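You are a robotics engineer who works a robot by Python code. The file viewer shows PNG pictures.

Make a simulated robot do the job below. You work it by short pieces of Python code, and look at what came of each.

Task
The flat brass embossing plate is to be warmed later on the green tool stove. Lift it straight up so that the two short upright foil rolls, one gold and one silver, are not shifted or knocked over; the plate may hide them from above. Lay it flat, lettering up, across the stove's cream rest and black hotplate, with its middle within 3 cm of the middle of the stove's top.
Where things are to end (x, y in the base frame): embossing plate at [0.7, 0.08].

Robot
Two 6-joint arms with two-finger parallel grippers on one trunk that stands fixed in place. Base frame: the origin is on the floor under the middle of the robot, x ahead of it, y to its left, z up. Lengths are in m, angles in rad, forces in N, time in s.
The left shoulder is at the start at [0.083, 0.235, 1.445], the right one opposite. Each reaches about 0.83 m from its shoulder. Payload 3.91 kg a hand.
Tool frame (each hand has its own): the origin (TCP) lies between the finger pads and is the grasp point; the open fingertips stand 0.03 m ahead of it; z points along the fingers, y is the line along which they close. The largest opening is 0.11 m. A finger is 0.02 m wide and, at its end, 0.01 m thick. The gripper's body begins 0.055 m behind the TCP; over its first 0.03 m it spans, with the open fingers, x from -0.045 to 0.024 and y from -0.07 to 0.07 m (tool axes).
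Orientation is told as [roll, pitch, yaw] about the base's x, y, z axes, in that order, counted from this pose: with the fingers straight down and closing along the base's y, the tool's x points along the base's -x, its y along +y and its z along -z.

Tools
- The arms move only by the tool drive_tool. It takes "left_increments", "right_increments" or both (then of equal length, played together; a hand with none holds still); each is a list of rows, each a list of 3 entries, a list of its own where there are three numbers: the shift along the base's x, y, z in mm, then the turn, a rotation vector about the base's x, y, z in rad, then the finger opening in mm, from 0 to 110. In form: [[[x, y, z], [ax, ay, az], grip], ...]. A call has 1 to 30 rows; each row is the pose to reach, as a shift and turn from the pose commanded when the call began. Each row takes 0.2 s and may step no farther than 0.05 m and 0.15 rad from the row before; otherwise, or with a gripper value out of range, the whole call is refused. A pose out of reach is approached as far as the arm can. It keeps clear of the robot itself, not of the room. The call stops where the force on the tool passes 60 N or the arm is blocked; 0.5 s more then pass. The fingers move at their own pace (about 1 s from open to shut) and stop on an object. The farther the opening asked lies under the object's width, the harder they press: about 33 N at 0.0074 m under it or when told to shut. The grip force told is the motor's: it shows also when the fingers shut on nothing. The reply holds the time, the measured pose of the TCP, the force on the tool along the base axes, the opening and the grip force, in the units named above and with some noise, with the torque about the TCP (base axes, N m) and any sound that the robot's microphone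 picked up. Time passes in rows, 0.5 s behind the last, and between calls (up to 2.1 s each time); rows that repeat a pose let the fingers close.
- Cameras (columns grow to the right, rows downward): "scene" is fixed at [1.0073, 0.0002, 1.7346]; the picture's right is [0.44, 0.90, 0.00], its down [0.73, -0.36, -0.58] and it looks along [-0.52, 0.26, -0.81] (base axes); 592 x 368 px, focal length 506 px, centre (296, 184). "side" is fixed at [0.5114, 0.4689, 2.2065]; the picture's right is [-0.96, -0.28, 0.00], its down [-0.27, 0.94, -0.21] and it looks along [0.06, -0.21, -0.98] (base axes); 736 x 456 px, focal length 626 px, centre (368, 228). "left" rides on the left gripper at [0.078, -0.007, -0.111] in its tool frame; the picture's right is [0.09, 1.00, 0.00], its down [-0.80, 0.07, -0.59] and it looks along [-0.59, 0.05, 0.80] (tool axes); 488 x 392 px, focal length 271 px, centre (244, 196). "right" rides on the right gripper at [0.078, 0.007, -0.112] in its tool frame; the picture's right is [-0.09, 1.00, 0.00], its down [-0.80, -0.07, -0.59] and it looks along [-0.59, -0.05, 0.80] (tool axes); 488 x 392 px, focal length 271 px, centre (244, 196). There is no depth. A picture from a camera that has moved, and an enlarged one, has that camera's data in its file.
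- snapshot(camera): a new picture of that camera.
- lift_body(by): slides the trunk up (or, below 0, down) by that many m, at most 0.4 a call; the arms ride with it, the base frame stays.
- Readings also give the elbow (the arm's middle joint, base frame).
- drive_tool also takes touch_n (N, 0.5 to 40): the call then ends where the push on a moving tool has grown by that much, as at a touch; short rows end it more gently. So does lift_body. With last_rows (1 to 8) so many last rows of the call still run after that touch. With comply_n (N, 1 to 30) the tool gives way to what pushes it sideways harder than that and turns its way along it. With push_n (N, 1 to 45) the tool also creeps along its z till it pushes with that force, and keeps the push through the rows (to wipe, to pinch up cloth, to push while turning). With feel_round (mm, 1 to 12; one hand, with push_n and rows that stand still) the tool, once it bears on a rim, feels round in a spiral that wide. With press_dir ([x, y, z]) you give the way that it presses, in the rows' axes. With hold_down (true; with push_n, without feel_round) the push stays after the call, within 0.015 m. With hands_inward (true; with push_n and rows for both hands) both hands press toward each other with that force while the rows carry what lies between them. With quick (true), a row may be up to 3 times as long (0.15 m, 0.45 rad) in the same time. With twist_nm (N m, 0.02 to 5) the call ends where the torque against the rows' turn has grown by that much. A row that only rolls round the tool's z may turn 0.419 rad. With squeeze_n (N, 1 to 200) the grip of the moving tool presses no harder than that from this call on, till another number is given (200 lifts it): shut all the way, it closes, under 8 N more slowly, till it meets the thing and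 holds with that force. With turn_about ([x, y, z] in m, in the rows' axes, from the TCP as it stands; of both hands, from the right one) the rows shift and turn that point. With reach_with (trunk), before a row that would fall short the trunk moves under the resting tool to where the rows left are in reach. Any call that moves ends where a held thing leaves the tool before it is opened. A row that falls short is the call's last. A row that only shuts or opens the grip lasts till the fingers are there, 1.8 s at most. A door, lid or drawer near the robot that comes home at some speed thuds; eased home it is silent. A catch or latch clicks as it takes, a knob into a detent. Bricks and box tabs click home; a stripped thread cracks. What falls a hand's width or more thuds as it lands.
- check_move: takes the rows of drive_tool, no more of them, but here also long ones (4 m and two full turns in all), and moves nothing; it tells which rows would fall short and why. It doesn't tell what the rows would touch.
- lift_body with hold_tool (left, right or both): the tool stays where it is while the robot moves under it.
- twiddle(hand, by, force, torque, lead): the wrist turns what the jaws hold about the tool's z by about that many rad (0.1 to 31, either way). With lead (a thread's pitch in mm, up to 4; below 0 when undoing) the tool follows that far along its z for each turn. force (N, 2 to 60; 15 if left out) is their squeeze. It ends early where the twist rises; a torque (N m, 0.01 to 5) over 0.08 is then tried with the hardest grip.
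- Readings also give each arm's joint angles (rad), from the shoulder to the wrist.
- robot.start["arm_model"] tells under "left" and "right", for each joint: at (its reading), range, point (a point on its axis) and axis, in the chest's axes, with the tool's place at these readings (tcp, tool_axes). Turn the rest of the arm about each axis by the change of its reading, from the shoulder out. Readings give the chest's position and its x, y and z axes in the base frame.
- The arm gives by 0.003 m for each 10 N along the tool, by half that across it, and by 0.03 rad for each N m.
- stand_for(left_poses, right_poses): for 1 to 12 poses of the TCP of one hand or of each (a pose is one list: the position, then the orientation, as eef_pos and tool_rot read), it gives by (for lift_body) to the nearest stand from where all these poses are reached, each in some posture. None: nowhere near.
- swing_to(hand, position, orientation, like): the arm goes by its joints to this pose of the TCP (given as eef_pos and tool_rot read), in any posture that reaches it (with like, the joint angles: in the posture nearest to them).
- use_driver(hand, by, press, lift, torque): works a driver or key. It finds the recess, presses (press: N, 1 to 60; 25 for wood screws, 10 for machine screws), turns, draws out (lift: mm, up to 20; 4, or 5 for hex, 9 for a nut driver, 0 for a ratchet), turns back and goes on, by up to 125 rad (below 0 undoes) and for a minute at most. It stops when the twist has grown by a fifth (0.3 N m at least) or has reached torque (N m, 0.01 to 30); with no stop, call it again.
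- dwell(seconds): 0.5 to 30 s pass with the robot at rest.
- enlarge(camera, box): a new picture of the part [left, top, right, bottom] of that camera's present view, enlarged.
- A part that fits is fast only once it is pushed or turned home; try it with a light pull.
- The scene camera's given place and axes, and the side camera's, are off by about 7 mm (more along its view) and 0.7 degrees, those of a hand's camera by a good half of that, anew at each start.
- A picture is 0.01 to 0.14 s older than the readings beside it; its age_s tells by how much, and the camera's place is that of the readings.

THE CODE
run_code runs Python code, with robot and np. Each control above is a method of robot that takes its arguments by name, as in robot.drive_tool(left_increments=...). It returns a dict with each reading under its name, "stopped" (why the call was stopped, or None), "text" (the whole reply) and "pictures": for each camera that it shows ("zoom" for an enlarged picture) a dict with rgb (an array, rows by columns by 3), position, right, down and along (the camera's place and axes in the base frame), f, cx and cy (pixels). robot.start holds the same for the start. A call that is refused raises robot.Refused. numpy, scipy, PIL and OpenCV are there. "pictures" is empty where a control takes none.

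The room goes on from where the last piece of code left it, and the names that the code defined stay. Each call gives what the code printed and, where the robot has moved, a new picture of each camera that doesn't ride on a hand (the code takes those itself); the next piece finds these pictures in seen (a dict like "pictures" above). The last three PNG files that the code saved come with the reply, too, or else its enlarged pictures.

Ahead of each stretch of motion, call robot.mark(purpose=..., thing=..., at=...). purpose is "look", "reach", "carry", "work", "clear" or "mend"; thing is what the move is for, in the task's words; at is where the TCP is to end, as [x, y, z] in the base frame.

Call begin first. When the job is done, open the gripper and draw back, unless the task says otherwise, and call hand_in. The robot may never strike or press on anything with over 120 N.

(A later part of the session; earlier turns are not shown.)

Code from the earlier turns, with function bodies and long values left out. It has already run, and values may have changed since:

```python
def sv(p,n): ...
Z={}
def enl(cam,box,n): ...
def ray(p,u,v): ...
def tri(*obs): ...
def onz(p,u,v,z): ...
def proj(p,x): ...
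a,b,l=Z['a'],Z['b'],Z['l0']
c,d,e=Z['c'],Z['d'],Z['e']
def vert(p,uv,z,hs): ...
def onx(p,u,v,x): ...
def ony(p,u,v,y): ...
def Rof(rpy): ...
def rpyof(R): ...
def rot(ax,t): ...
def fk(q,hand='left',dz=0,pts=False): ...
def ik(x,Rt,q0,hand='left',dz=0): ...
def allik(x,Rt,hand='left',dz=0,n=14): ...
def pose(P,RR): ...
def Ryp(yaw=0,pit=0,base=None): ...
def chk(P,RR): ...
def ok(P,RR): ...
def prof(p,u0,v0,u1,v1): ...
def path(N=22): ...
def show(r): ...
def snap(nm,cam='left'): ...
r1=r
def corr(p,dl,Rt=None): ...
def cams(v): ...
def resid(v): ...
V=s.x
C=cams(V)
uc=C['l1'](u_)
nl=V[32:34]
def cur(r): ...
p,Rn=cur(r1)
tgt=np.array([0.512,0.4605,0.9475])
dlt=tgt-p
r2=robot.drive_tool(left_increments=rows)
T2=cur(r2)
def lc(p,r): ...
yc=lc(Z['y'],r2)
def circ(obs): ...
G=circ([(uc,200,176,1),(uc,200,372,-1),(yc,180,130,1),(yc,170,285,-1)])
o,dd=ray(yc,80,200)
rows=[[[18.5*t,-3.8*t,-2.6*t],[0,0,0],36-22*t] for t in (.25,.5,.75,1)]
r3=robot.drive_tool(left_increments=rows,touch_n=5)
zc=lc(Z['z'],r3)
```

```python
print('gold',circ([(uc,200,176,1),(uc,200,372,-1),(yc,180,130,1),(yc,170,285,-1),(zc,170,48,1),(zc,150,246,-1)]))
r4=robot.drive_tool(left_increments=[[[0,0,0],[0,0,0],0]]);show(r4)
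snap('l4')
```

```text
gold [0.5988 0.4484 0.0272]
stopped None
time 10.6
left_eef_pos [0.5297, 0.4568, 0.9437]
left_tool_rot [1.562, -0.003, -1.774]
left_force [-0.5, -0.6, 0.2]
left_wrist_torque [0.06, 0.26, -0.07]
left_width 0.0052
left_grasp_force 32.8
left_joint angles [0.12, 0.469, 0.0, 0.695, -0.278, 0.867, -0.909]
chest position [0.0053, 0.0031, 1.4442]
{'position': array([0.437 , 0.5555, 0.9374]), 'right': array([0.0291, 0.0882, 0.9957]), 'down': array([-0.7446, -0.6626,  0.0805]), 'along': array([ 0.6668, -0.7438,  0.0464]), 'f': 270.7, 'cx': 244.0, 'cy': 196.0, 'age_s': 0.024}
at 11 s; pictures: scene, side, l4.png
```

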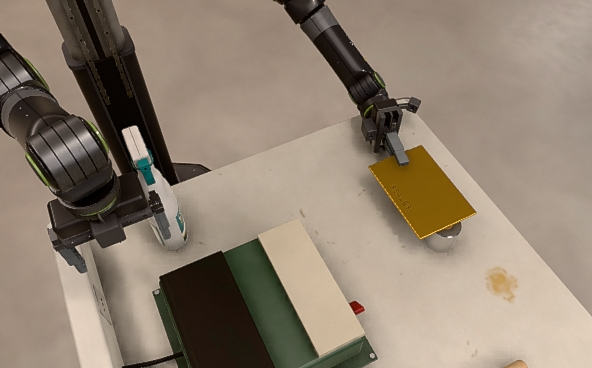

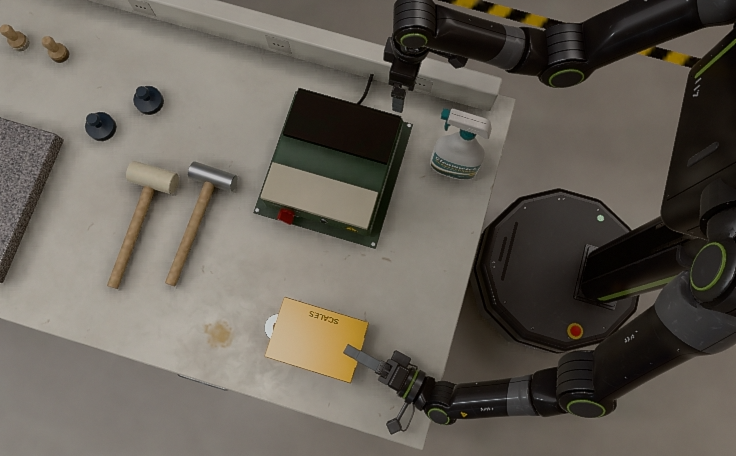

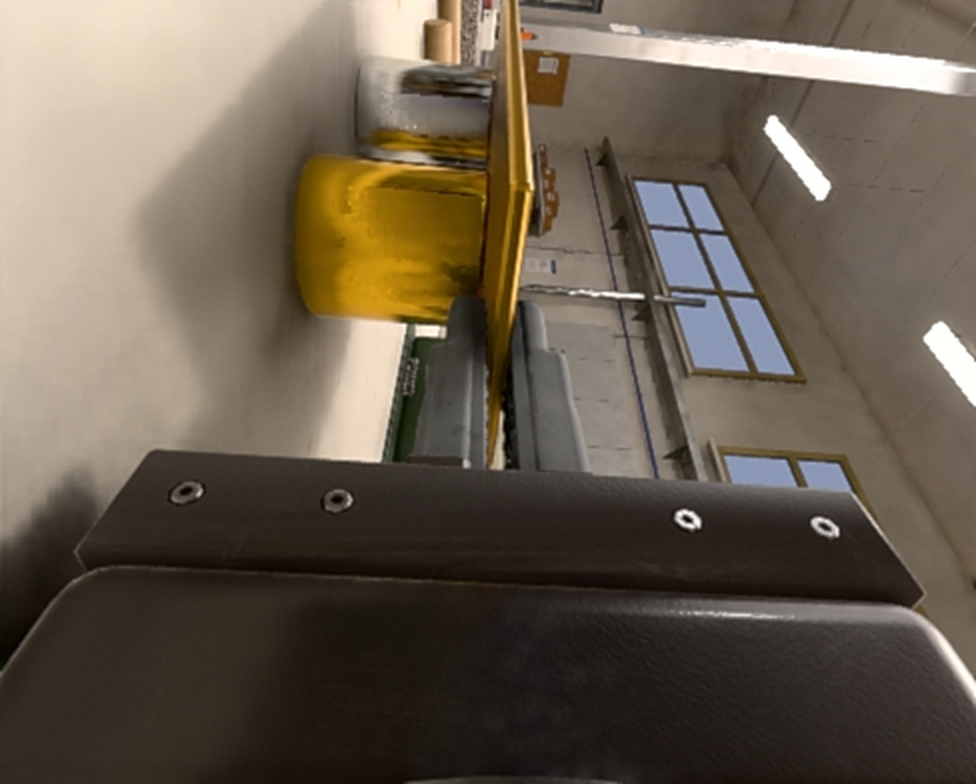

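```python
robot.mark(purpose='carry',thing='brass embossing plate',at=[0.5295,0.4568,1.014])
r5=robot.drive_tool(left_increments=[[[0,0,z],[0,0,0],0] for z in (1.5,4.5,10,18,29,42,55,65,70)]);show(r5)
snap('l5');enl('side',[250,280,385,395],'b5')
```

```text
stopped None
time 13.3
left_eef_pos [0.5299, 0.455, 1.0137]
left_tool_rot [1.574, -0.001, -1.77]
left_force [0.7, 0.5, -9.6]
left_wrist_torque [0.07, 0.83, -0.03]
left_width 0.0052
left_grasp_force 33.3
left_joint angles [-0.031, 0.545, 0.0, 1.133, -0.286, 0.599, -0.784]
chest position [0.0063, 0.0034, 1.4444]
{'position': array([0.4366, 0.5546, 1.0055]), 'right': array([0.0162, 0.0878, 0.996 ]), 'down': array([-0.7415, -0.6671,  0.0708]), 'along': array([ 0.6707, -0.7398,  0.0543]), 'f': 270.7, 'cx': 244.0, 'cy': 196.0, 'age_s': 0.027}
b5 (456, 736, 3) {'position': array([0.5114, 0.4689, 2.2065]), 'right': array([-0.9596, -0.2812,  0.    ]), 'down': array([-0.2747,  0.9372, -0.215 ]), 'along': array([ 0.0605, -0.2063, -0.9766]), 'f': 2483.9, 'cx': 568.2, 'cy': -206.2, 'age_s': 0.037}
at 13 s; pictures: scene, side, l5.png, b5.png
```

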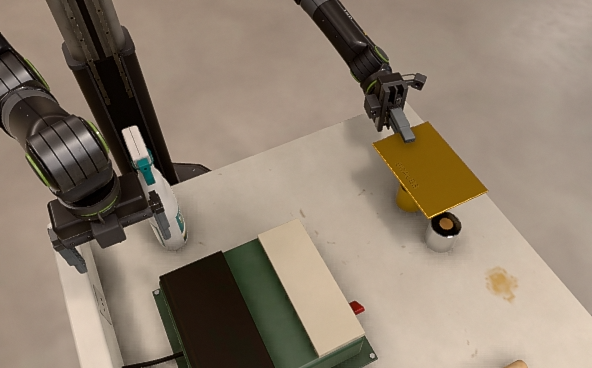

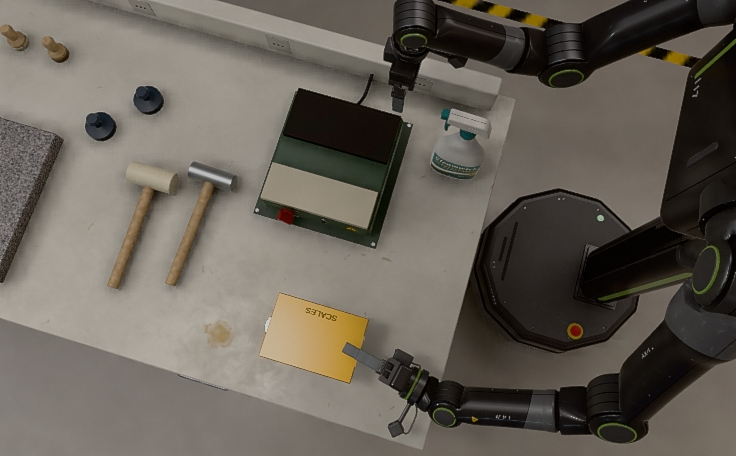

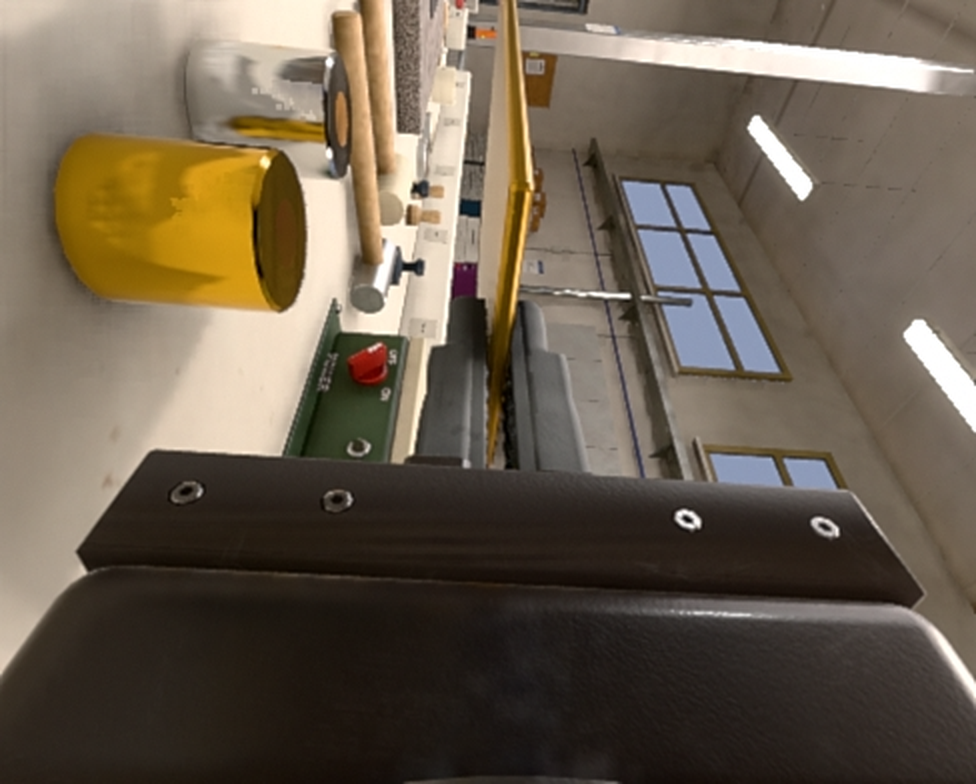

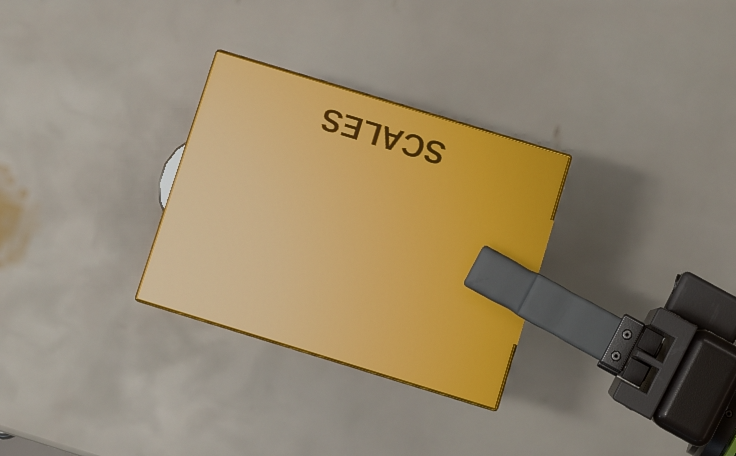

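```python
a5=enl('scene',[360,110,500,230],'a5')
import cv2
def corners(p,thr=110):
    im=np.asarray(p['rgb']).astype('uint8');hsv=cv2.cvtColor(im,cv2.COLOR_RGB2HSV)
    return hsv
p5=cur(r5)[0]
tg=np.array([0.606,0.0985,0.985])
dl=(tg-p5)*1000
test=[[[dl[0],dl[1],0],[0,0,0],0],[[dl[0],dl[1],-48],[0,0,0],0],[[dl[0]-60,dl[1]+5,-48],[0,0,0],0],[[dl[0]-110,dl[1]+60,20],[0,0,0],0]]
print(robot.check_move(left_increments=test)['text'])
```

```text
a5 (368, 592, 3) {'position': array([1.0073, 0.0002, 1.7346]), 'right': array([0.4415, 0.8973, 0.    ]), 'down': array([ 0.7293, -0.3588, -0.5826]), 'along': array([-0.5228,  0.2572, -0.8127]), 'f': 1550.3, 'cx': -114.9, 'cy': 226.9, 'age_s': 0.046}
every row is in reach
at 13 s; pictures: scene, side, a5.png
```

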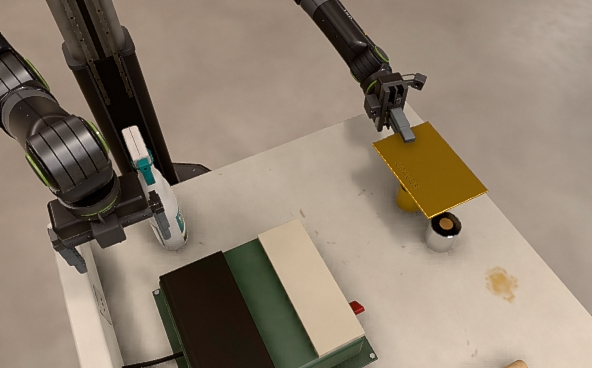

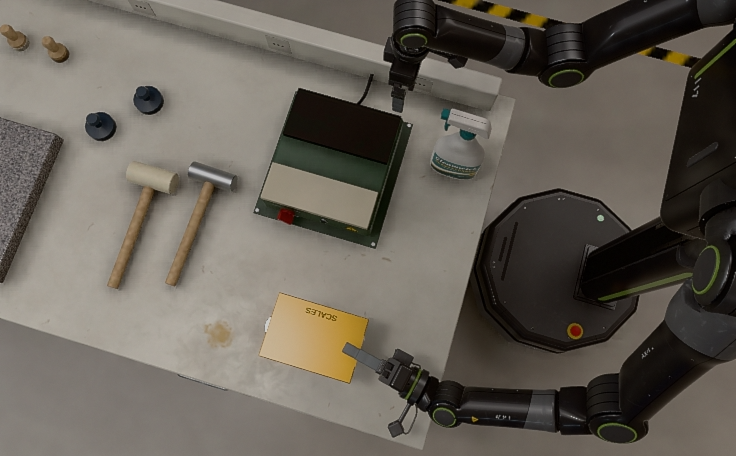

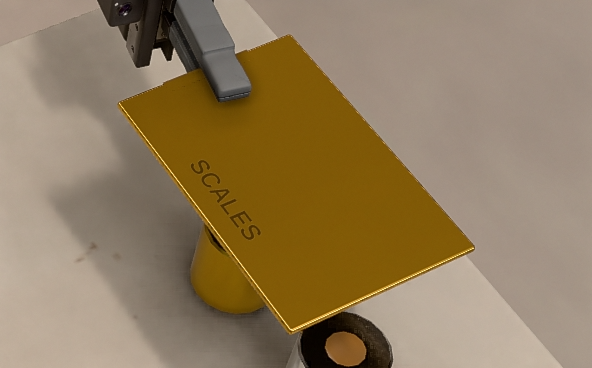

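```python
A5=C['sc'](Z['a5']);B5=C['si'](Z['b5']);A0=C['sc'](a);B0=C['si'](b)
for nm,ua,ub,ua0,ub0 in [('nr',(118,102),(571,155),(146,97),(571,167)),('nl',(290,35),(497,410),(286,41),(501,407)),('fl',(475,248),(135,298),(432,217),(159,302)),('fr',(291,331),(217,50),(284,287),(236,67))]:
    x5=tri((A5,*ua),(B5,*ub))[0];x0=tri((A0,*ua0),(B0,*ub0))[0];print(nm,x5,x0,x5-x0,x5-p5)
```

```text
nr [0.529  0.3872 1.0172] [0.5287 0.388  0.9457] [ 0.0003 -0.0009  0.0715] [-0.0009 -0.0678  0.0035]
nl [0.5285 0.5101 1.0168] [0.5286 0.5109 0.9459] [-0.0001 -0.0007  0.071 ] [-0.0014  0.0551  0.0031]
fl [0.7066 0.5103 1.0171] [0.7062 0.5111 0.9472] [ 0.0004 -0.0007  0.0698] [0.1767 0.0553 0.0034]
fr [0.7066 0.3884 1.0157] [0.7067 0.3891 0.9447] [-0.0001 -0.0007  0.071 ] [ 0.1767 -0.0666  0.002 ]
at 13 s; pictures: none, as the robot has not moved
```

```python
tg=np.array([0.606,0.0975,0.984]);dl=(tg-p5)*1000
N=20;rows=[]
sm=lambda t:3*t*t-2*t**3
for kk in range(1,N+1):
    s=sm(min(1,kk/18));sz=sm(np.clip((kk-13)/7,0,1))
    rows.append([[float(dl[0]*s),float(dl[1]*s),float(dl[2]*sz)],[0,0,0],0])
ck=robot.check_move(left_increments=rows)['text'];print(ck)
assert 'every row' in ck
robot.mark(purpose='carry',thing='brass embossing plate',at=[0.606,0.0975,0.968])
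r6=robot.drive_tool(left_increments=rows);show(r6)
snap('l6');enl('side',[240,75,425,255],'d6');enl('left',[150,90,300,240],'z6')
```

```text
every row is in reach
stopped None
time 18.1
left_eef_pos [0.6046, 0.0998, 0.983]
left_tool_rot [1.572, -0.001, -1.77]
left_force [-0.5, -0.2, -10.2]
left_wrist_torque [0.04, 0.86, 0.0]
left_width 0.0052
left_grasp_force 33.3
left_joint angles [0.152, -0.171, 0.0, 1.054, -0.382, 0.374, -1.381]
chest position [0.0079, 0.0017, 1.4449]
{'position': array([0.5107, 0.1969, 0.976 ]), 'right': array([0.0182, 0.0872, 0.996 ]), 'down': array([-0.7424, -0.6662,  0.0719]), 'along': array([ 0.6697, -0.7407,  0.0527]), 'f': 270.7, 'cx': 244.0, 'cy': 196.0, 'age_s': 0.032}
d6 (456, 736, 3) {'position': array([0.5114, 0.4689, 2.2065]), 'right': array([-0.9596, -0.2812,  0.    ]), 'down': array([-0.2747,  0.9372, -0.215 ]), 'along': array([ 0.0605, -0.2063, -0.9766]), 'f': 1586.9, 'cx': 457.9, 'cy': 387.6, 'age_s': 0.042}
z6 (392, 488, 3) {'position': array([0.5107, 0.1969, 0.976 ]), 'right': array([0.0182, 0.0872, 0.996 ]), 'down': array([-0.7424, -0.6662,  0.0719]), 'along': array([ 0.6697, -0.7407,  0.0527]), 'f': 707.5, 'cx': 293.7, 'cy': 277.0, 'age_s': 0.032}
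at 18 s; pictures: scene, side, l6.png, d6.png, z6.png
```

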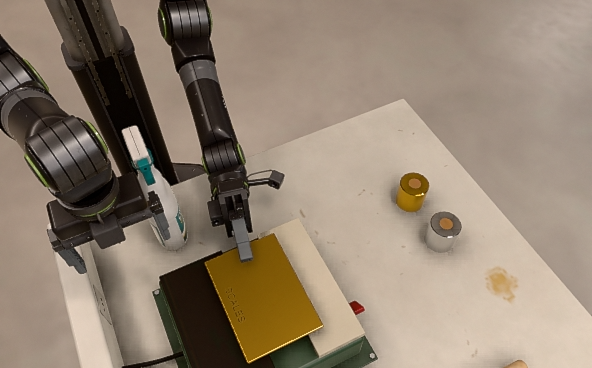

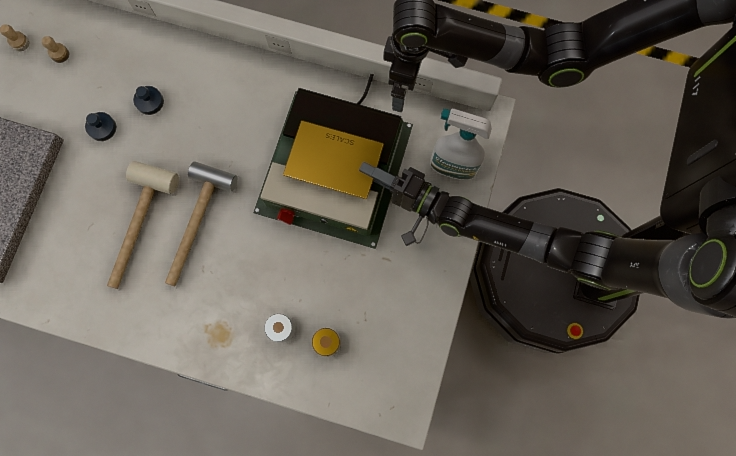

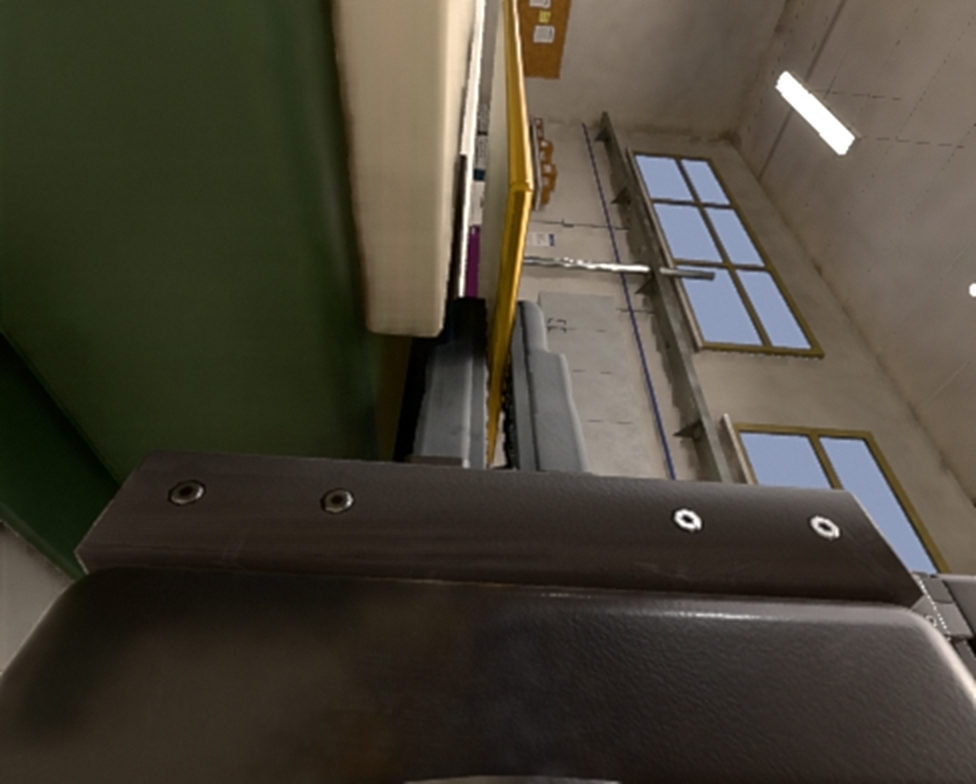

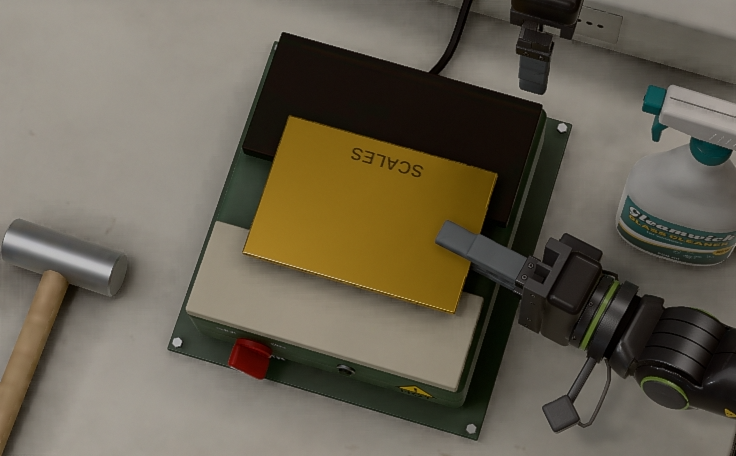

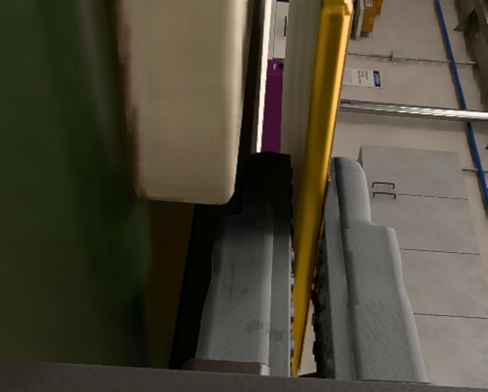

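```python
z6=lc(Z['z6'],r6)
print('cream top/bottom',onx(z6,236,185,0.586),onx(z6,135,180,0.586))
robot.mark(purpose='carry',thing='brass embossing plate',at=[0.605,0.0985,0.967])
r7=robot.drive_tool(left_increments=[[[0,0,-z],[0,0,0],0] for z in (4,8,11,13,14,15,16,17,18,19,20)],touch_n=4);print(r7['text'])
enl('left',[150,30,300,240],'z7')
```

```text
cream top/bottom [0.586  0.1333 0.9706] [0.586  0.1328 0.9562]
time: 19.9
left_eef_pos: [0.6063, 0.0985, 0.9715]
left_tool_rot: [1.574, 0.002, -1.771]
left_force: [-0.1, 0.8, -4.7]
left_wrist_torque: [0.04, 0.54, -0.13]
left_width: 0.0052
left_grasp_force: 33.0
left_joint angles: [0.182, -0.162, 0.0, 0.972, -0.312, 0.426, -1.443]
left_elbow: [0.1613, 0.1749, 1.107]
right_eef_pos: [0.5887, -0.0678, 1.1141]
right_tool_rot: [-0.001, 0.002, -0.001]
right_force: [-0.7, -0.5, -0.3]
right_wrist_torque: [-0.01, 0.01, -0.01]
right_width: 0.1101
right_grasp_force: 0.1
right_joint angles: [0.752, -0.197, 0.0, 1.283, -0.093, -2.005, 0.262]
right_elbow: [0.3208, -0.1398, 1.1997]
left joints allow a turn about the tool's z of: [1.571, -4.363]
trunk travel left (down, up): [-0.94, 0.0]
chest position: [0.0074, 0.0011, 1.4449]
chest axes: [[1.0, 0.0001, -0.0043], [-0.0001, 1.0, -0.0004], [0.0043, 0.0004, 1.0]]
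stopped in row 6 (left hand): the force on the tool changed by as much as was asked; the commanded pose now lies on the row's line, as far along as the tool got
z7 (392, 488, 3) {'position': array([0.5131, 0.1969, 0.9655]), 'right': array([0.0134, 0.0872, 0.9961]), 'down': array([-0.7426, -0.6663,  0.0683]), 'along': array([ 0.6696, -0.7406,  0.0559]), 'f': 505.3, 'cx': 279.5, 'cy': 309.9, 'age_s': 0.037}
at 20 s; pictures: scene, side, z7.png
```

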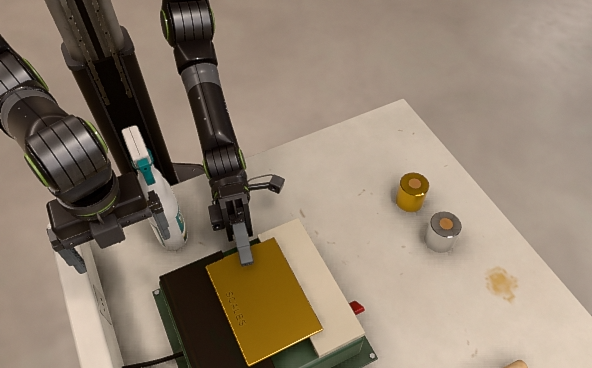

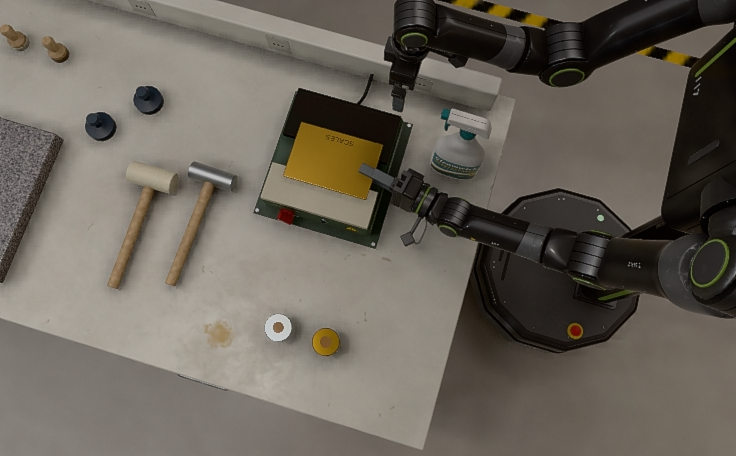

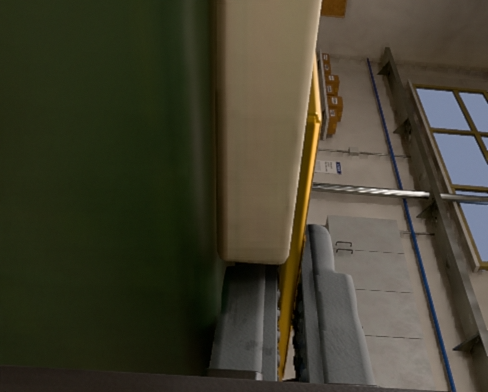

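```python
enl('left',[195,155,285,240],'z8')
```

```text
z8 (392, 488, 3) {'position': array([0.5131, 0.1969, 0.9655]), 'right': array([0.0134, 0.0872, 0.9961]), 'down': array([-0.7426, -0.6663,  0.0683]), 'along': array([ 0.6696, -0.7406,  0.0559]), 'f': 1248.5, 'cx': 262.4, 'cy': 189.1, 'age_s': 0.037}
at 20 s; pictures: z8.png
```

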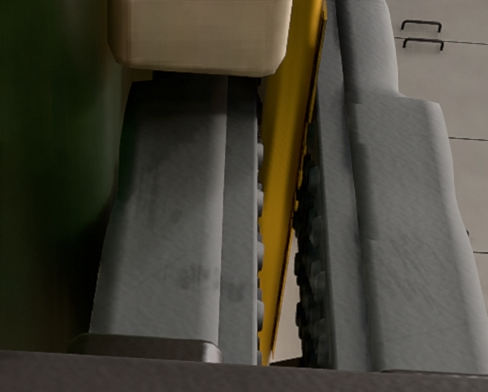

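```python
z8=lc(Z['z8'],r7);z7=lc(Z['z7'],r7);T7=cur(r7)
def ontool(p,u,v,T,xt):
    o,dd=ray(p,u,v);nn=T[1][:,0];t=(xt-(o-T[0])@nn)/(dd@nn);x=o+t*dd;return x,T[1].T@(x-T[0])
print('cream',onx(z8,291,10,.586),onx(z8,108,10,.586),onx(z7,310,70,.586),onx(z7,215,70,.586))
for uv in [(131,86),(120,170),(92,320),(257,90),(254,170),(263,170),(250,320),(318,90),(438,105)]: print(uv,ontool(z8,*uv,T7,.0092))
print('plate',onx(z8,322,10,.605),onx(z8,291,10,.605),onx(z7,321,120,.605))
```

```text
cream [0.586  0.1381 0.9707] [0.586  0.1368 0.9565] [0.586  0.1697 0.9703] [0.586  0.1685 0.9565]
(131, 86) (array([0.6082, 0.1075, 0.9566]), array([ 0.0092, -0.015 , -0.    ]))
(120, 170) (array([0.5931, 0.1106, 0.9567]), array([ 0.0092, -0.0147, -0.0154]))
(92, 320) (array([0.572 , 0.1149, 0.9563]), array([ 0.0092, -0.0151, -0.0369]))
(257, 90) (array([0.6091, 0.1073, 0.9701]), array([ 0.0092, -0.0014,  0.001 ]))
(254, 170) (array([0.5946, 0.1103, 0.9698]), array([ 0.0092, -0.0016, -0.0138]))
(263, 170) (array([0.5947, 0.1103, 0.9707]), array([ 0.0092, -0.0007, -0.0137]))
(250, 320) (array([0.5732, 0.1146, 0.9695]), array([ 0.0092, -0.0019, -0.0357]))
(318, 90) (array([0.61  , 0.1071, 0.9768]), array([0.0092, 0.0053, 0.0019]))
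(438, 105) (array([0.6087, 0.1074, 0.9899]), array([0.0092, 0.0184, 0.0007]))
plate [0.605  0.1225 0.9753] [0.605  0.1223 0.9723] [0.605  0.1525 0.9752]
at 20 s; pictures: none, as the robot has not moved
```

```python
enl('side',[275,110,395,210],'pre')
robot.mark(purpose='clear',thing='brass embossing plate',at=[0.606,0.0985,0.9745])
r8=robot.drive_tool(left_increments=[[[0,0,0],[0,0,0],6.5],[[0,0,.6],[0,0,0],9.6],[[0,0,1.7],[0,0,0],12.7],[[0,0,2.9],[0,0,0],12.7]]);show(r8)
enl('left',[195,155,285,240],'z9');enl('side',[275,110,395,210],'post')
```

```text
pre (456, 736, 3) {'position': array([0.5114, 0.4689, 2.2065]), 'right': array([-0.9596, -0.2812,  0.    ]), 'down': array([-0.2747,  0.9372, -0.215 ]), 'along': array([ 0.0605, -0.2063, -0.9766]), 'f': 2856.5, 'cx': 518.5, 'cy': 538.1, 'age_s': 0.047}
stopped None
time 21.6
left_eef_pos [0.6049, 0.0978, 0.9763]
left_tool_rot [1.57, 0.0, -1.773]
left_force [1.5, -1.2, 1.2]
left_wrist_torque [-0.02, -0.01, -0.03]
left_width 0.0128
left_grasp_force 0.1
left_joint angles [0.171, -0.166, 0.0, 1.005, -0.344, 0.4, -1.415]
chest position [0.0075, 0.0008, 1.4449]
z9 (392, 488, 3) {'position': array([0.5109, 0.1964, 0.9682]), 'right': array([0.0205, 0.0865, 0.996 ]), 'down': array([-0.7431, -0.6652,  0.0731]), 'along': array([ 0.6688, -0.7417,  0.0507]), 'f': 1248.5, 'cx': 262.4, 'cy': 189.1, 'age_s': 0.042}
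post (456, 736, 3) {'position': array([0.5114, 0.4689, 2.2065]), 'right': array([-0.9596, -0.2812,  0.    ]), 'down': array([-0.2747,  0.9372, -0.215 ]), 'along': array([ 0.0605, -0.2063, -0.9766]), 'f': 2856.5, 'cx': 518.5, 'cy': 538.1, 'age_s': 0.019}
at 22 s; pictures: scene, side, pre.png, z9.png, post.png
```

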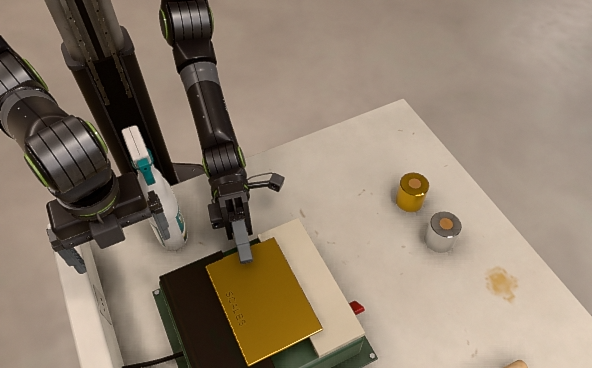

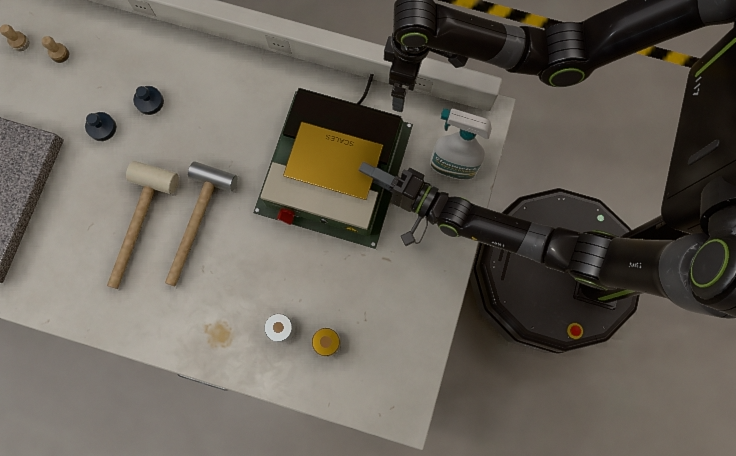

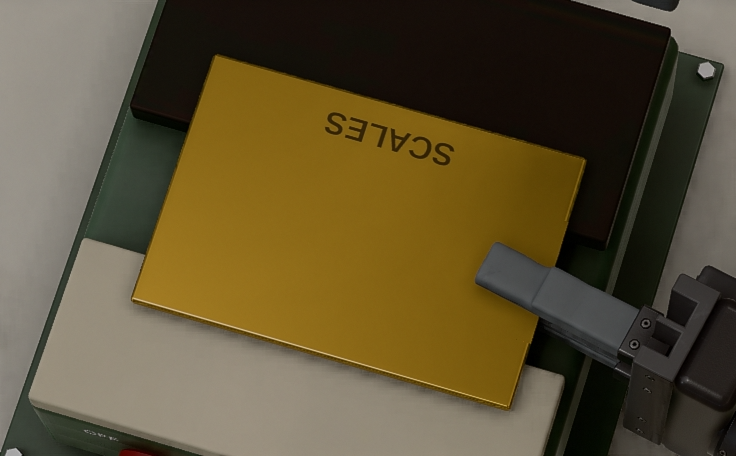

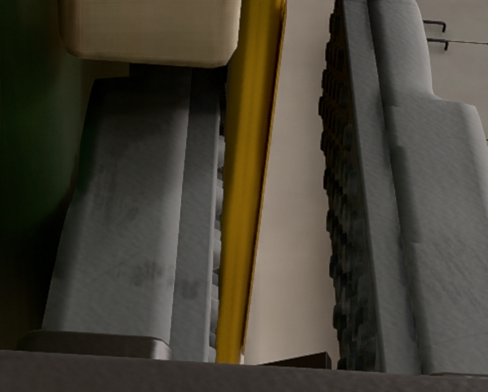

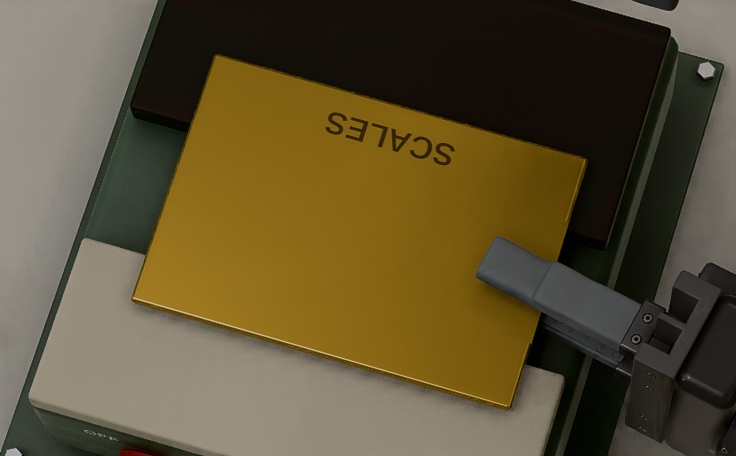

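```python
ax=np.array([0.2,0.98,0]);bk=np.array([-0.995,0.1,0])
robot.mark(purpose='clear',thing='brass embossing plate',at=[0.597,0.099,0.976])
r9=robot.drive_tool(left_increments=[[(bk*s_).tolist(),(ax*t).tolist(),12.7] for s_,t in ((1,.02),(3.5,.035),(8,.04))]);show(r9)
enl('left',[195,130,285,240],'z10');enl('side',[275,110,395,210],'post2')
```

```text
stopped None
time 22.7
left_eef_pos [0.5979, 0.1, 0.9773]
left_tool_rot [1.537, -0.002, -1.777]
left_force [4.1, -0.3, -0.2]
left_wrist_torque [-0.02, -0.07, -0.05]
left_width 0.0131
left_grasp_force 0.0
left_joint angles [0.136, -0.173, 0.0, 1.068, -0.426, 0.342, -1.339]
chest position [0.0078, 0.0007, 1.4449]
z10 (392, 488, 3) {'position': array([0.5053, 0.1983, 0.9728]), 'right': array([0.05  , 0.0832, 0.9953]), 'down': array([-0.7414, -0.6646,  0.0929]), 'along': array([ 0.6693, -0.7425,  0.0284]), 'f': 964.7, 'cx': 258.3, 'cy': 235.2, 'age_s': 0.02}
post2 (456, 736, 3) {'position': array([0.5114, 0.4689, 2.2065]), 'right': array([-0.9596, -0.2812,  0.    ]), 'down': array([-0.2747,  0.9372, -0.215 ]), 'along': array([ 0.0605, -0.2063, -0.9766]), 'f': 2856.5, 'cx': 518.5, 'cy': 538.1, 'age_s': 0.03}
at 23 s; pictures: scene, side, z10.png, post2.png
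```

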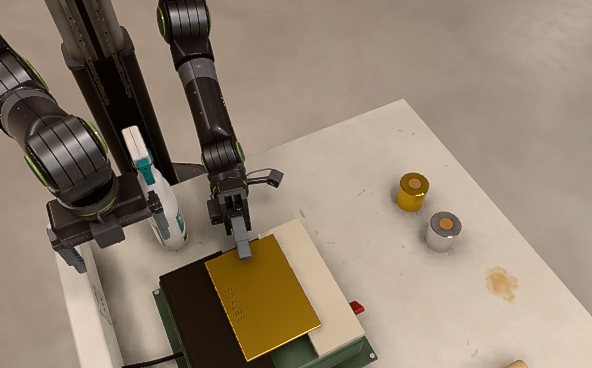

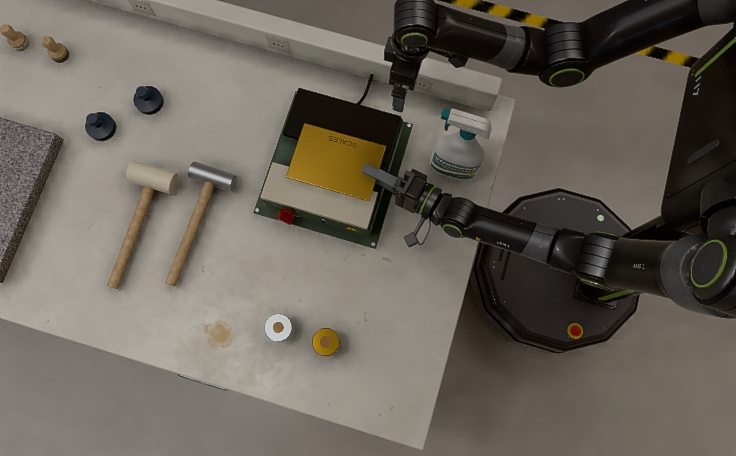

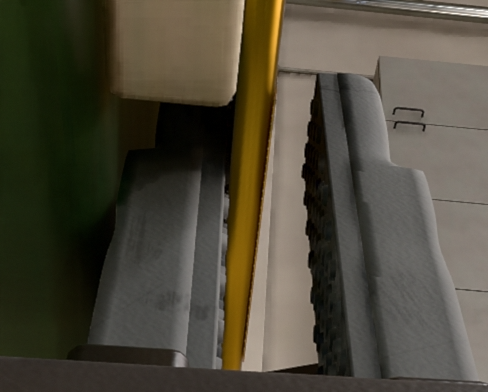

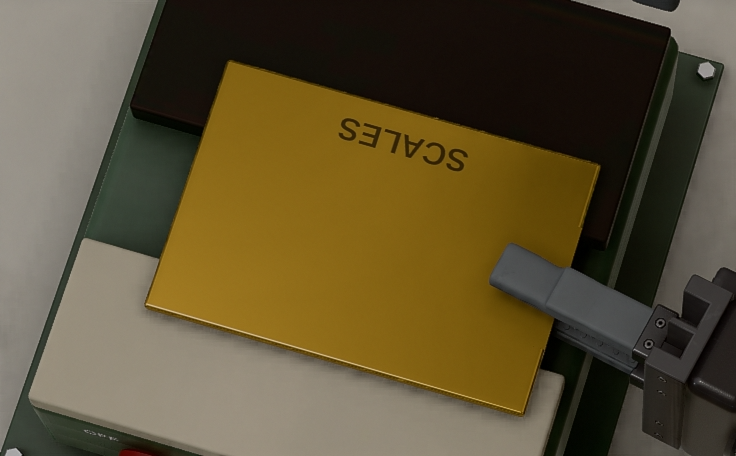

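```python
enl('left',[210,80,280,136],'g1');enl('left',[175,150,255,214],'g2');enl('scene',[200,215,300,277],'g3')
```

```text
g1 (392, 488, 3) {'position': array([0.5053, 0.1983, 0.9728]), 'right': array([0.05  , 0.0832, 0.9953]), 'down': array([-0.7414, -0.6646,  0.0929]), 'along': array([ 0.6693, -0.7425,  0.0284]), 'f': 1887.2, 'cx': 237.0, 'cy': 809.5, 'age_s': 0.02}
g2 (392, 488, 3) {'position': array([0.5053, 0.1983, 0.9728]), 'right': array([0.05  , 0.0832, 0.9953]), 'down': array([-0.7414, -0.6646,  0.0929]), 'along': array([ 0.6693, -0.7425,  0.0284]), 'f': 1651.3, 'cx': 420.9, 'cy': 281.4, 'age_s': 0.02}
g3 (368, 592, 3) {'position': array([1.0073, 0.0002, 1.7346]), 'right': array([0.4415, 0.8973, 0.    ]), 'down': array([ 0.7293, -0.3588, -0.5826]), 'along': array([-0.5228,  0.2572, -0.8127]), 'f': 2992.8, 'cx': 568.3, 'cy': -183.0, 'age_s': 0.039}
at 23 s; pictures: g1.png, g2.png, g3.png
```

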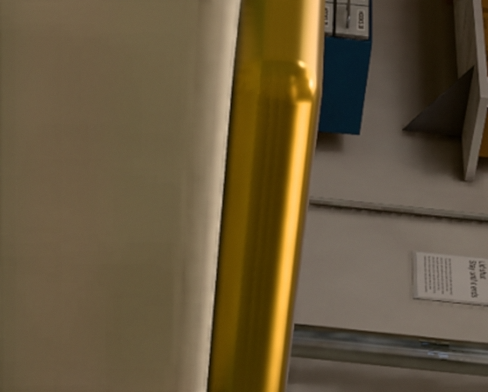

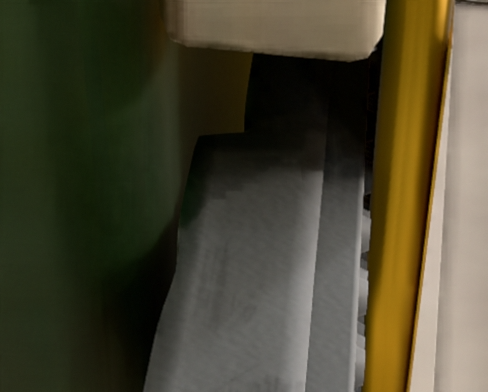

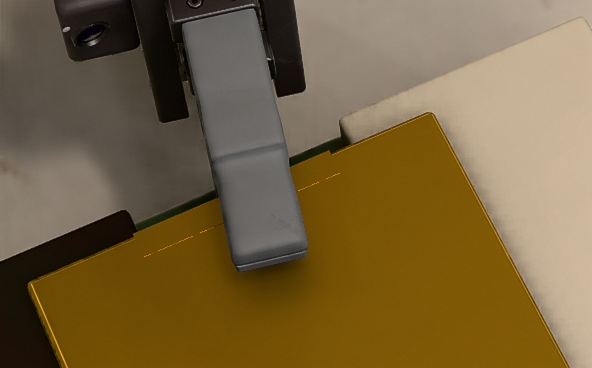

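```python
rows=[[[-s_,0.08*s_,dz],(ax*-0.012).tolist(),12.7] for s_,dz in ((0.5,-.8),(2,-1.2),(5,-1.2),(9,-1.2),(13,-1.2),(17,-1.3),(21,-1.4),(25,-1.4),(28,-1.4))]
ck=robot.check_move(left_increments=rows)['text'];print(ck);assert 'every row' in ck
robot.mark(purpose='mend',thing='brass embossing plate',at=[0.570,0.102,0.975])
r10=robot.drive_tool(left_increments=rows,touch_n=20);show(r10)
enl('left',[175,70,295,240],'z11');enl('side',[275,110,395,210],'post3')
```

```text
every row is in reach
stopped None
time 25.6
left_eef_pos [0.5694, 0.1027, 0.9736]
left_tool_rot [1.54, -0.004, -1.775]
left_force [-0.1, 0.3, -0.6]
left_wrist_torque [0.0, 0.02, 0.0]
left_width 0.013
left_grasp_force 0.0
left_joint angles [0.051, -0.188, 0.0, 1.148, -0.518, 0.354, -1.271]
chest position [0.0069, 0.0009, 1.4449]
z11 (392, 488, 3) {'position': array([0.4759, 0.2005, 0.9676]), 'right': array([0.0489, 0.086 , 0.995 ]), 'down': array([-0.7419, -0.6638,  0.0939]), 'along': array([ 0.6687, -0.7429,  0.0313]), 'f': 624.2, 'cx': 264.8, 'cy': 290.5, 'age_s': 0.019}
post3 (456, 736, 3) {'position': array([0.5114, 0.4689, 2.2065]), 'right': array([-0.9596, -0.2812,  0.    ]), 'down': array([-0.2747,  0.9372, -0.215 ]), 'along': array([ 0.0605, -0.2063, -0.9766]), 'f': 2856.5, 'cx': 518.5, 'cy': 538.1, 'age_s': 0.03}
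at 26 s; pictures: scene, side, z11.png, post3.png
```

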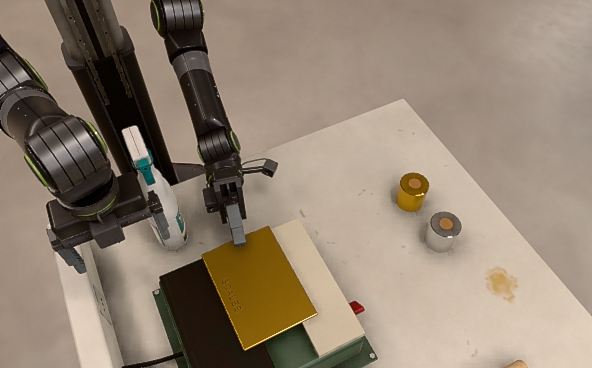

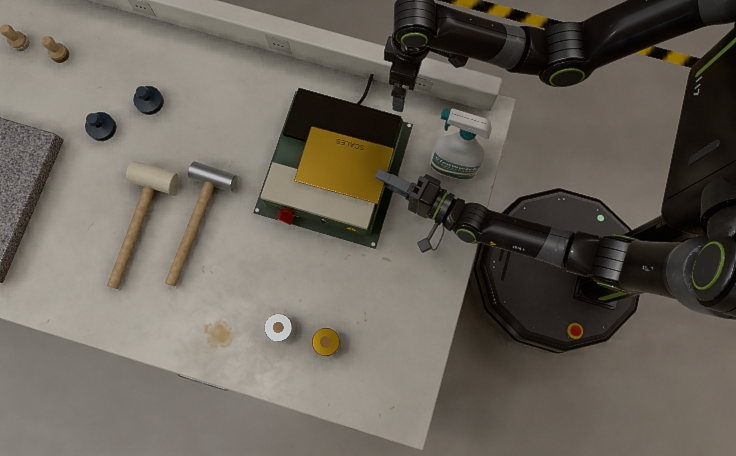

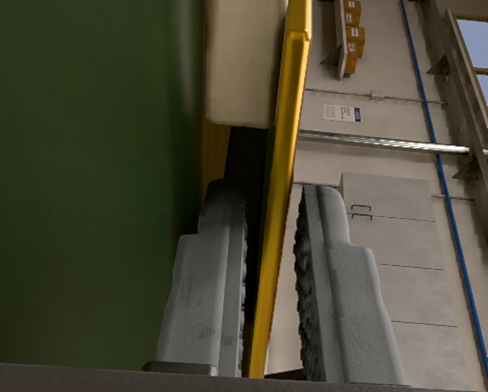

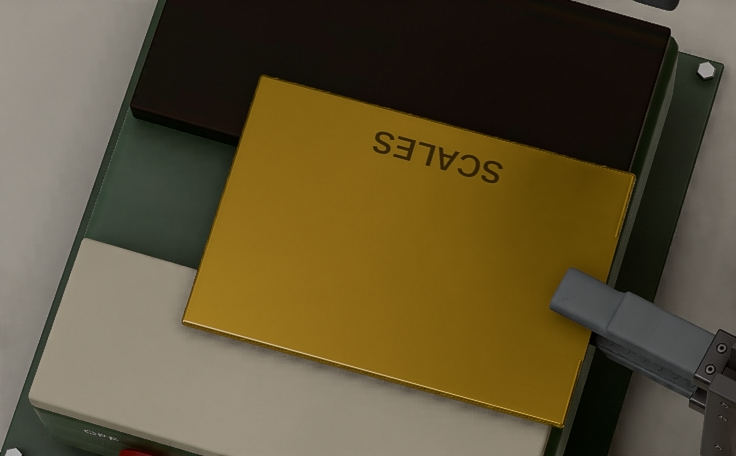

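```python
P3=C['si'](Z['post3']);D=C['si'](d)
pc=np.array([onz(P3,*uv,0.9695) for uv in [(635,175),(562,424),(182,321),(261,75)]]);print(pc,pc.mean(0))
sc=np.array([onz(D,*uv,0.9647) for uv in [(542,103),(457,389),(186,310),(282,32)]]);print(sc,sc.mean(0))
T10=cur(r10);z11=lc(Z['z11'],r10)
print('upper tip',onz(P3,571,268,0.985),onz(P3,551,303,0.985),'model',T10[0]+T10[1]@[.0092,-.0065,.0292],T10[0]+T10[1]@[-.0092,-.0065,.0292])
for uv in [(243,186),(222,180),(203,200),(268,205),(291,207)]: print(uv,ontool(z11,*uv,T10,.0092))
```

```text
[[0.5819 0.0318 0.9695]
 [0.5806 0.154  0.9695]
 [0.7584 0.1571 0.9695]
 [0.7603 0.0346 0.9695]] [0.6703 0.0944 0.9695]
[[ 0.587  -0.0446  0.9647]
 [ 0.5849  0.2099  0.9647]
 [ 0.8141  0.2102  0.9647]
 [ 0.8147 -0.043   0.9647]] [0.7002 0.0831 0.9647]
upper tip [0.5962 0.0876 0.985 ] [0.6002 0.1058 0.985 ] model [0.5996 0.1058 0.9662] [0.5959 0.0878 0.9662]
(243, 186) (array([0.5944, 0.1069, 0.9631]), array([ 0.0092, -0.0097,  0.0239]))
(222, 180) (array([0.5965, 0.1064, 0.9578]), array([ 0.0092, -0.015 ,  0.0263]))
(203, 200) (array([0.5857, 0.1086, 0.9543]), array([ 0.0092, -0.0188,  0.0153]))
(268, 205) (array([0.5861, 0.1086, 0.9695]), array([ 0.0092, -0.0036,  0.0153]))
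(291, 207) (array([0.5862, 0.1086, 0.9749]), array([0.0092, 0.0018, 0.0152]))
at 26 s; pictures: none, as the robot has not moved
```

```python
rowsA=[[[-6,-.5,0],[0,0,-.015],12.7],[[-15,-2,.3],[0,0,-.04],12.7],[[-23,-3.2,.8],[0,0,-.06],12.7],[[-25,-3.5,1],[0,0,-.07],12.7],[[-25,-3.5,1],[0,0,-.07],1]]
ck=robot.check_move(left_increments=rowsA+[[[12,-5,1],[0,0,-.07],1],[[-15,0,15],[0,0,-.07],1],[[-70,120,100],[0,0,-.07],60]])['text'];print(ck);assert 'every row' in ck
robot.mark(purpose='mend',thing='brass embossing plate',at=[0.5445,0.099,0.9746])
r11=robot.drive_tool(left_increments=rowsA);show(r11)
enl('left',[175,70,295,240],'z12');enl('side',[275,110,410,210],'post4')
```

```text
every row is in reach
stopped None
time 27.4
left_eef_pos [0.5445, 0.0983, 0.9735]
left_tool_rot [1.545, -0.003, -1.844]
left_force [0.6, 0.7, -1.0]
left_wrist_torque [0.0, -0.02, -0.02]
left_width 0.0001
left_grasp_force 25.5
left_joint angles [-0.021, -0.187, 0.0, 1.223, -0.775, 0.396, -1.038]
chest position [0.0046, 0.001, 1.4445]
z12 (392, 488, 3) {'position': array([0.4574, 0.2037, 0.969 ]), 'right': array([0.048 , 0.078 , 0.9958]), 'down': array([-0.7882, -0.6094,  0.0857]), 'along': array([ 0.6135, -0.789 ,  0.0323]), 'f': 624.2, 'cx': 264.8, 'cy': 290.5, 'age_s': 0.041}
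post4 (456, 736, 3) {'position': array([0.5114, 0.4689, 2.2065]), 'right': array([-0.9596, -0.2812,  0.    ]), 'down': array([-0.2747,  0.9372, -0.215 ]), 'along': array([ 0.0605, -0.2063, -0.9766]), 'f': 2856.5, 'cx': 484.3, 'cy': 538.1, 'age_s': 0.018}
at 27 s; pictures: scene, side, z12.png, post4.png
```

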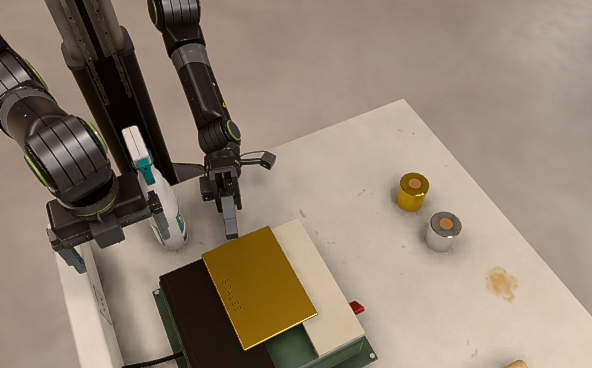

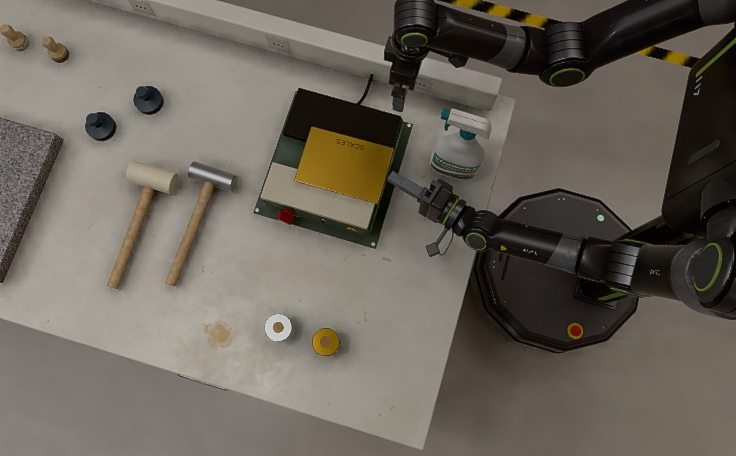

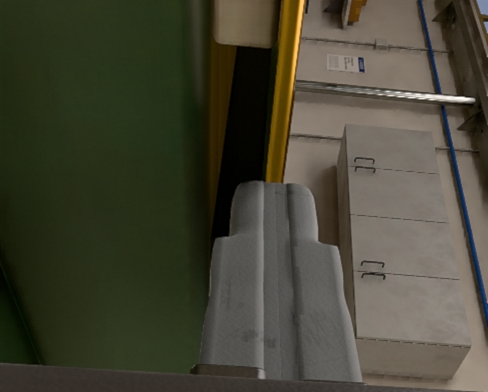

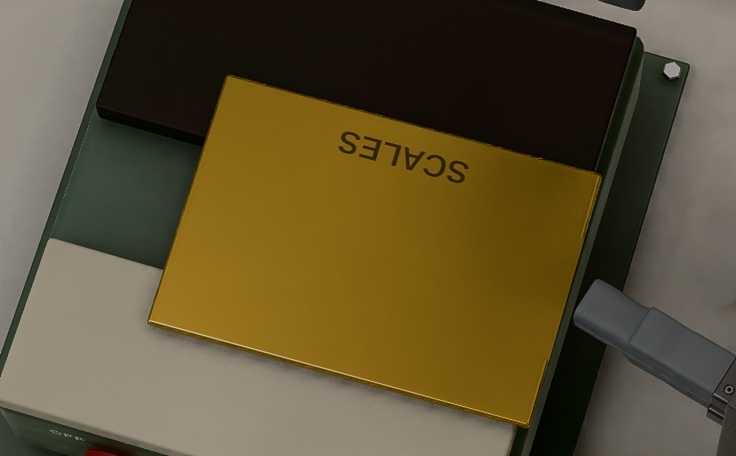

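```python
robot.mark(purpose='mend',thing='brass embossing plate',at=[0.581,0.095,0.974])
r12=robot.drive_tool(left_increments=[[[36.5*t,-3.2*t,0.4*t],[0,0,0],1] for t in np.linspace(0,1,9)[1:].tolist()],touch_n=16);show(r12)
enl('left',[175,70,295,240],'z13');enl('side',[275,110,395,210],'post5')
```

```text
stopped None
time 29.5
left_eef_pos [0.5793, 0.0946, 0.9736]
left_tool_rot [1.545, -0.001, -1.844]
left_force [-3.2, -0.8, 1.2]
left_wrist_torque [0.02, 0.03, 0.01]
left_width 0.0001
left_grasp_force 26.1
left_joint angles [0.096, -0.164, 0.0, 1.103, -0.646, 0.386, -1.134]
chest position [0.0041, 0.001, 1.4445]
z13 (392, 488, 3) {'position': array([0.4942, 0.1996, 0.9694]), 'right': array([0.0484, 0.0791, 0.9957]), 'down': array([-0.7879, -0.6096,  0.0867]), 'along': array([ 0.6138, -0.7888,  0.0328]), 'f': 624.2, 'cx': 264.8, 'cy': 290.5, 'age_s': 0.044}
post5 (456, 736, 3) {'position': array([0.5114, 0.4689, 2.2065]), 'right': array([-0.9596, -0.2812,  0.    ]), 'down': array([-0.2747,  0.9372, -0.215 ]), 'along': array([ 0.0605, -0.2063, -0.9766]), 'f': 2856.5, 'cx': 518.5, 'cy': 538.1, 'age_s': 0.02}
at 30 s; pictures: scene, side, z13.png, post5.png
```

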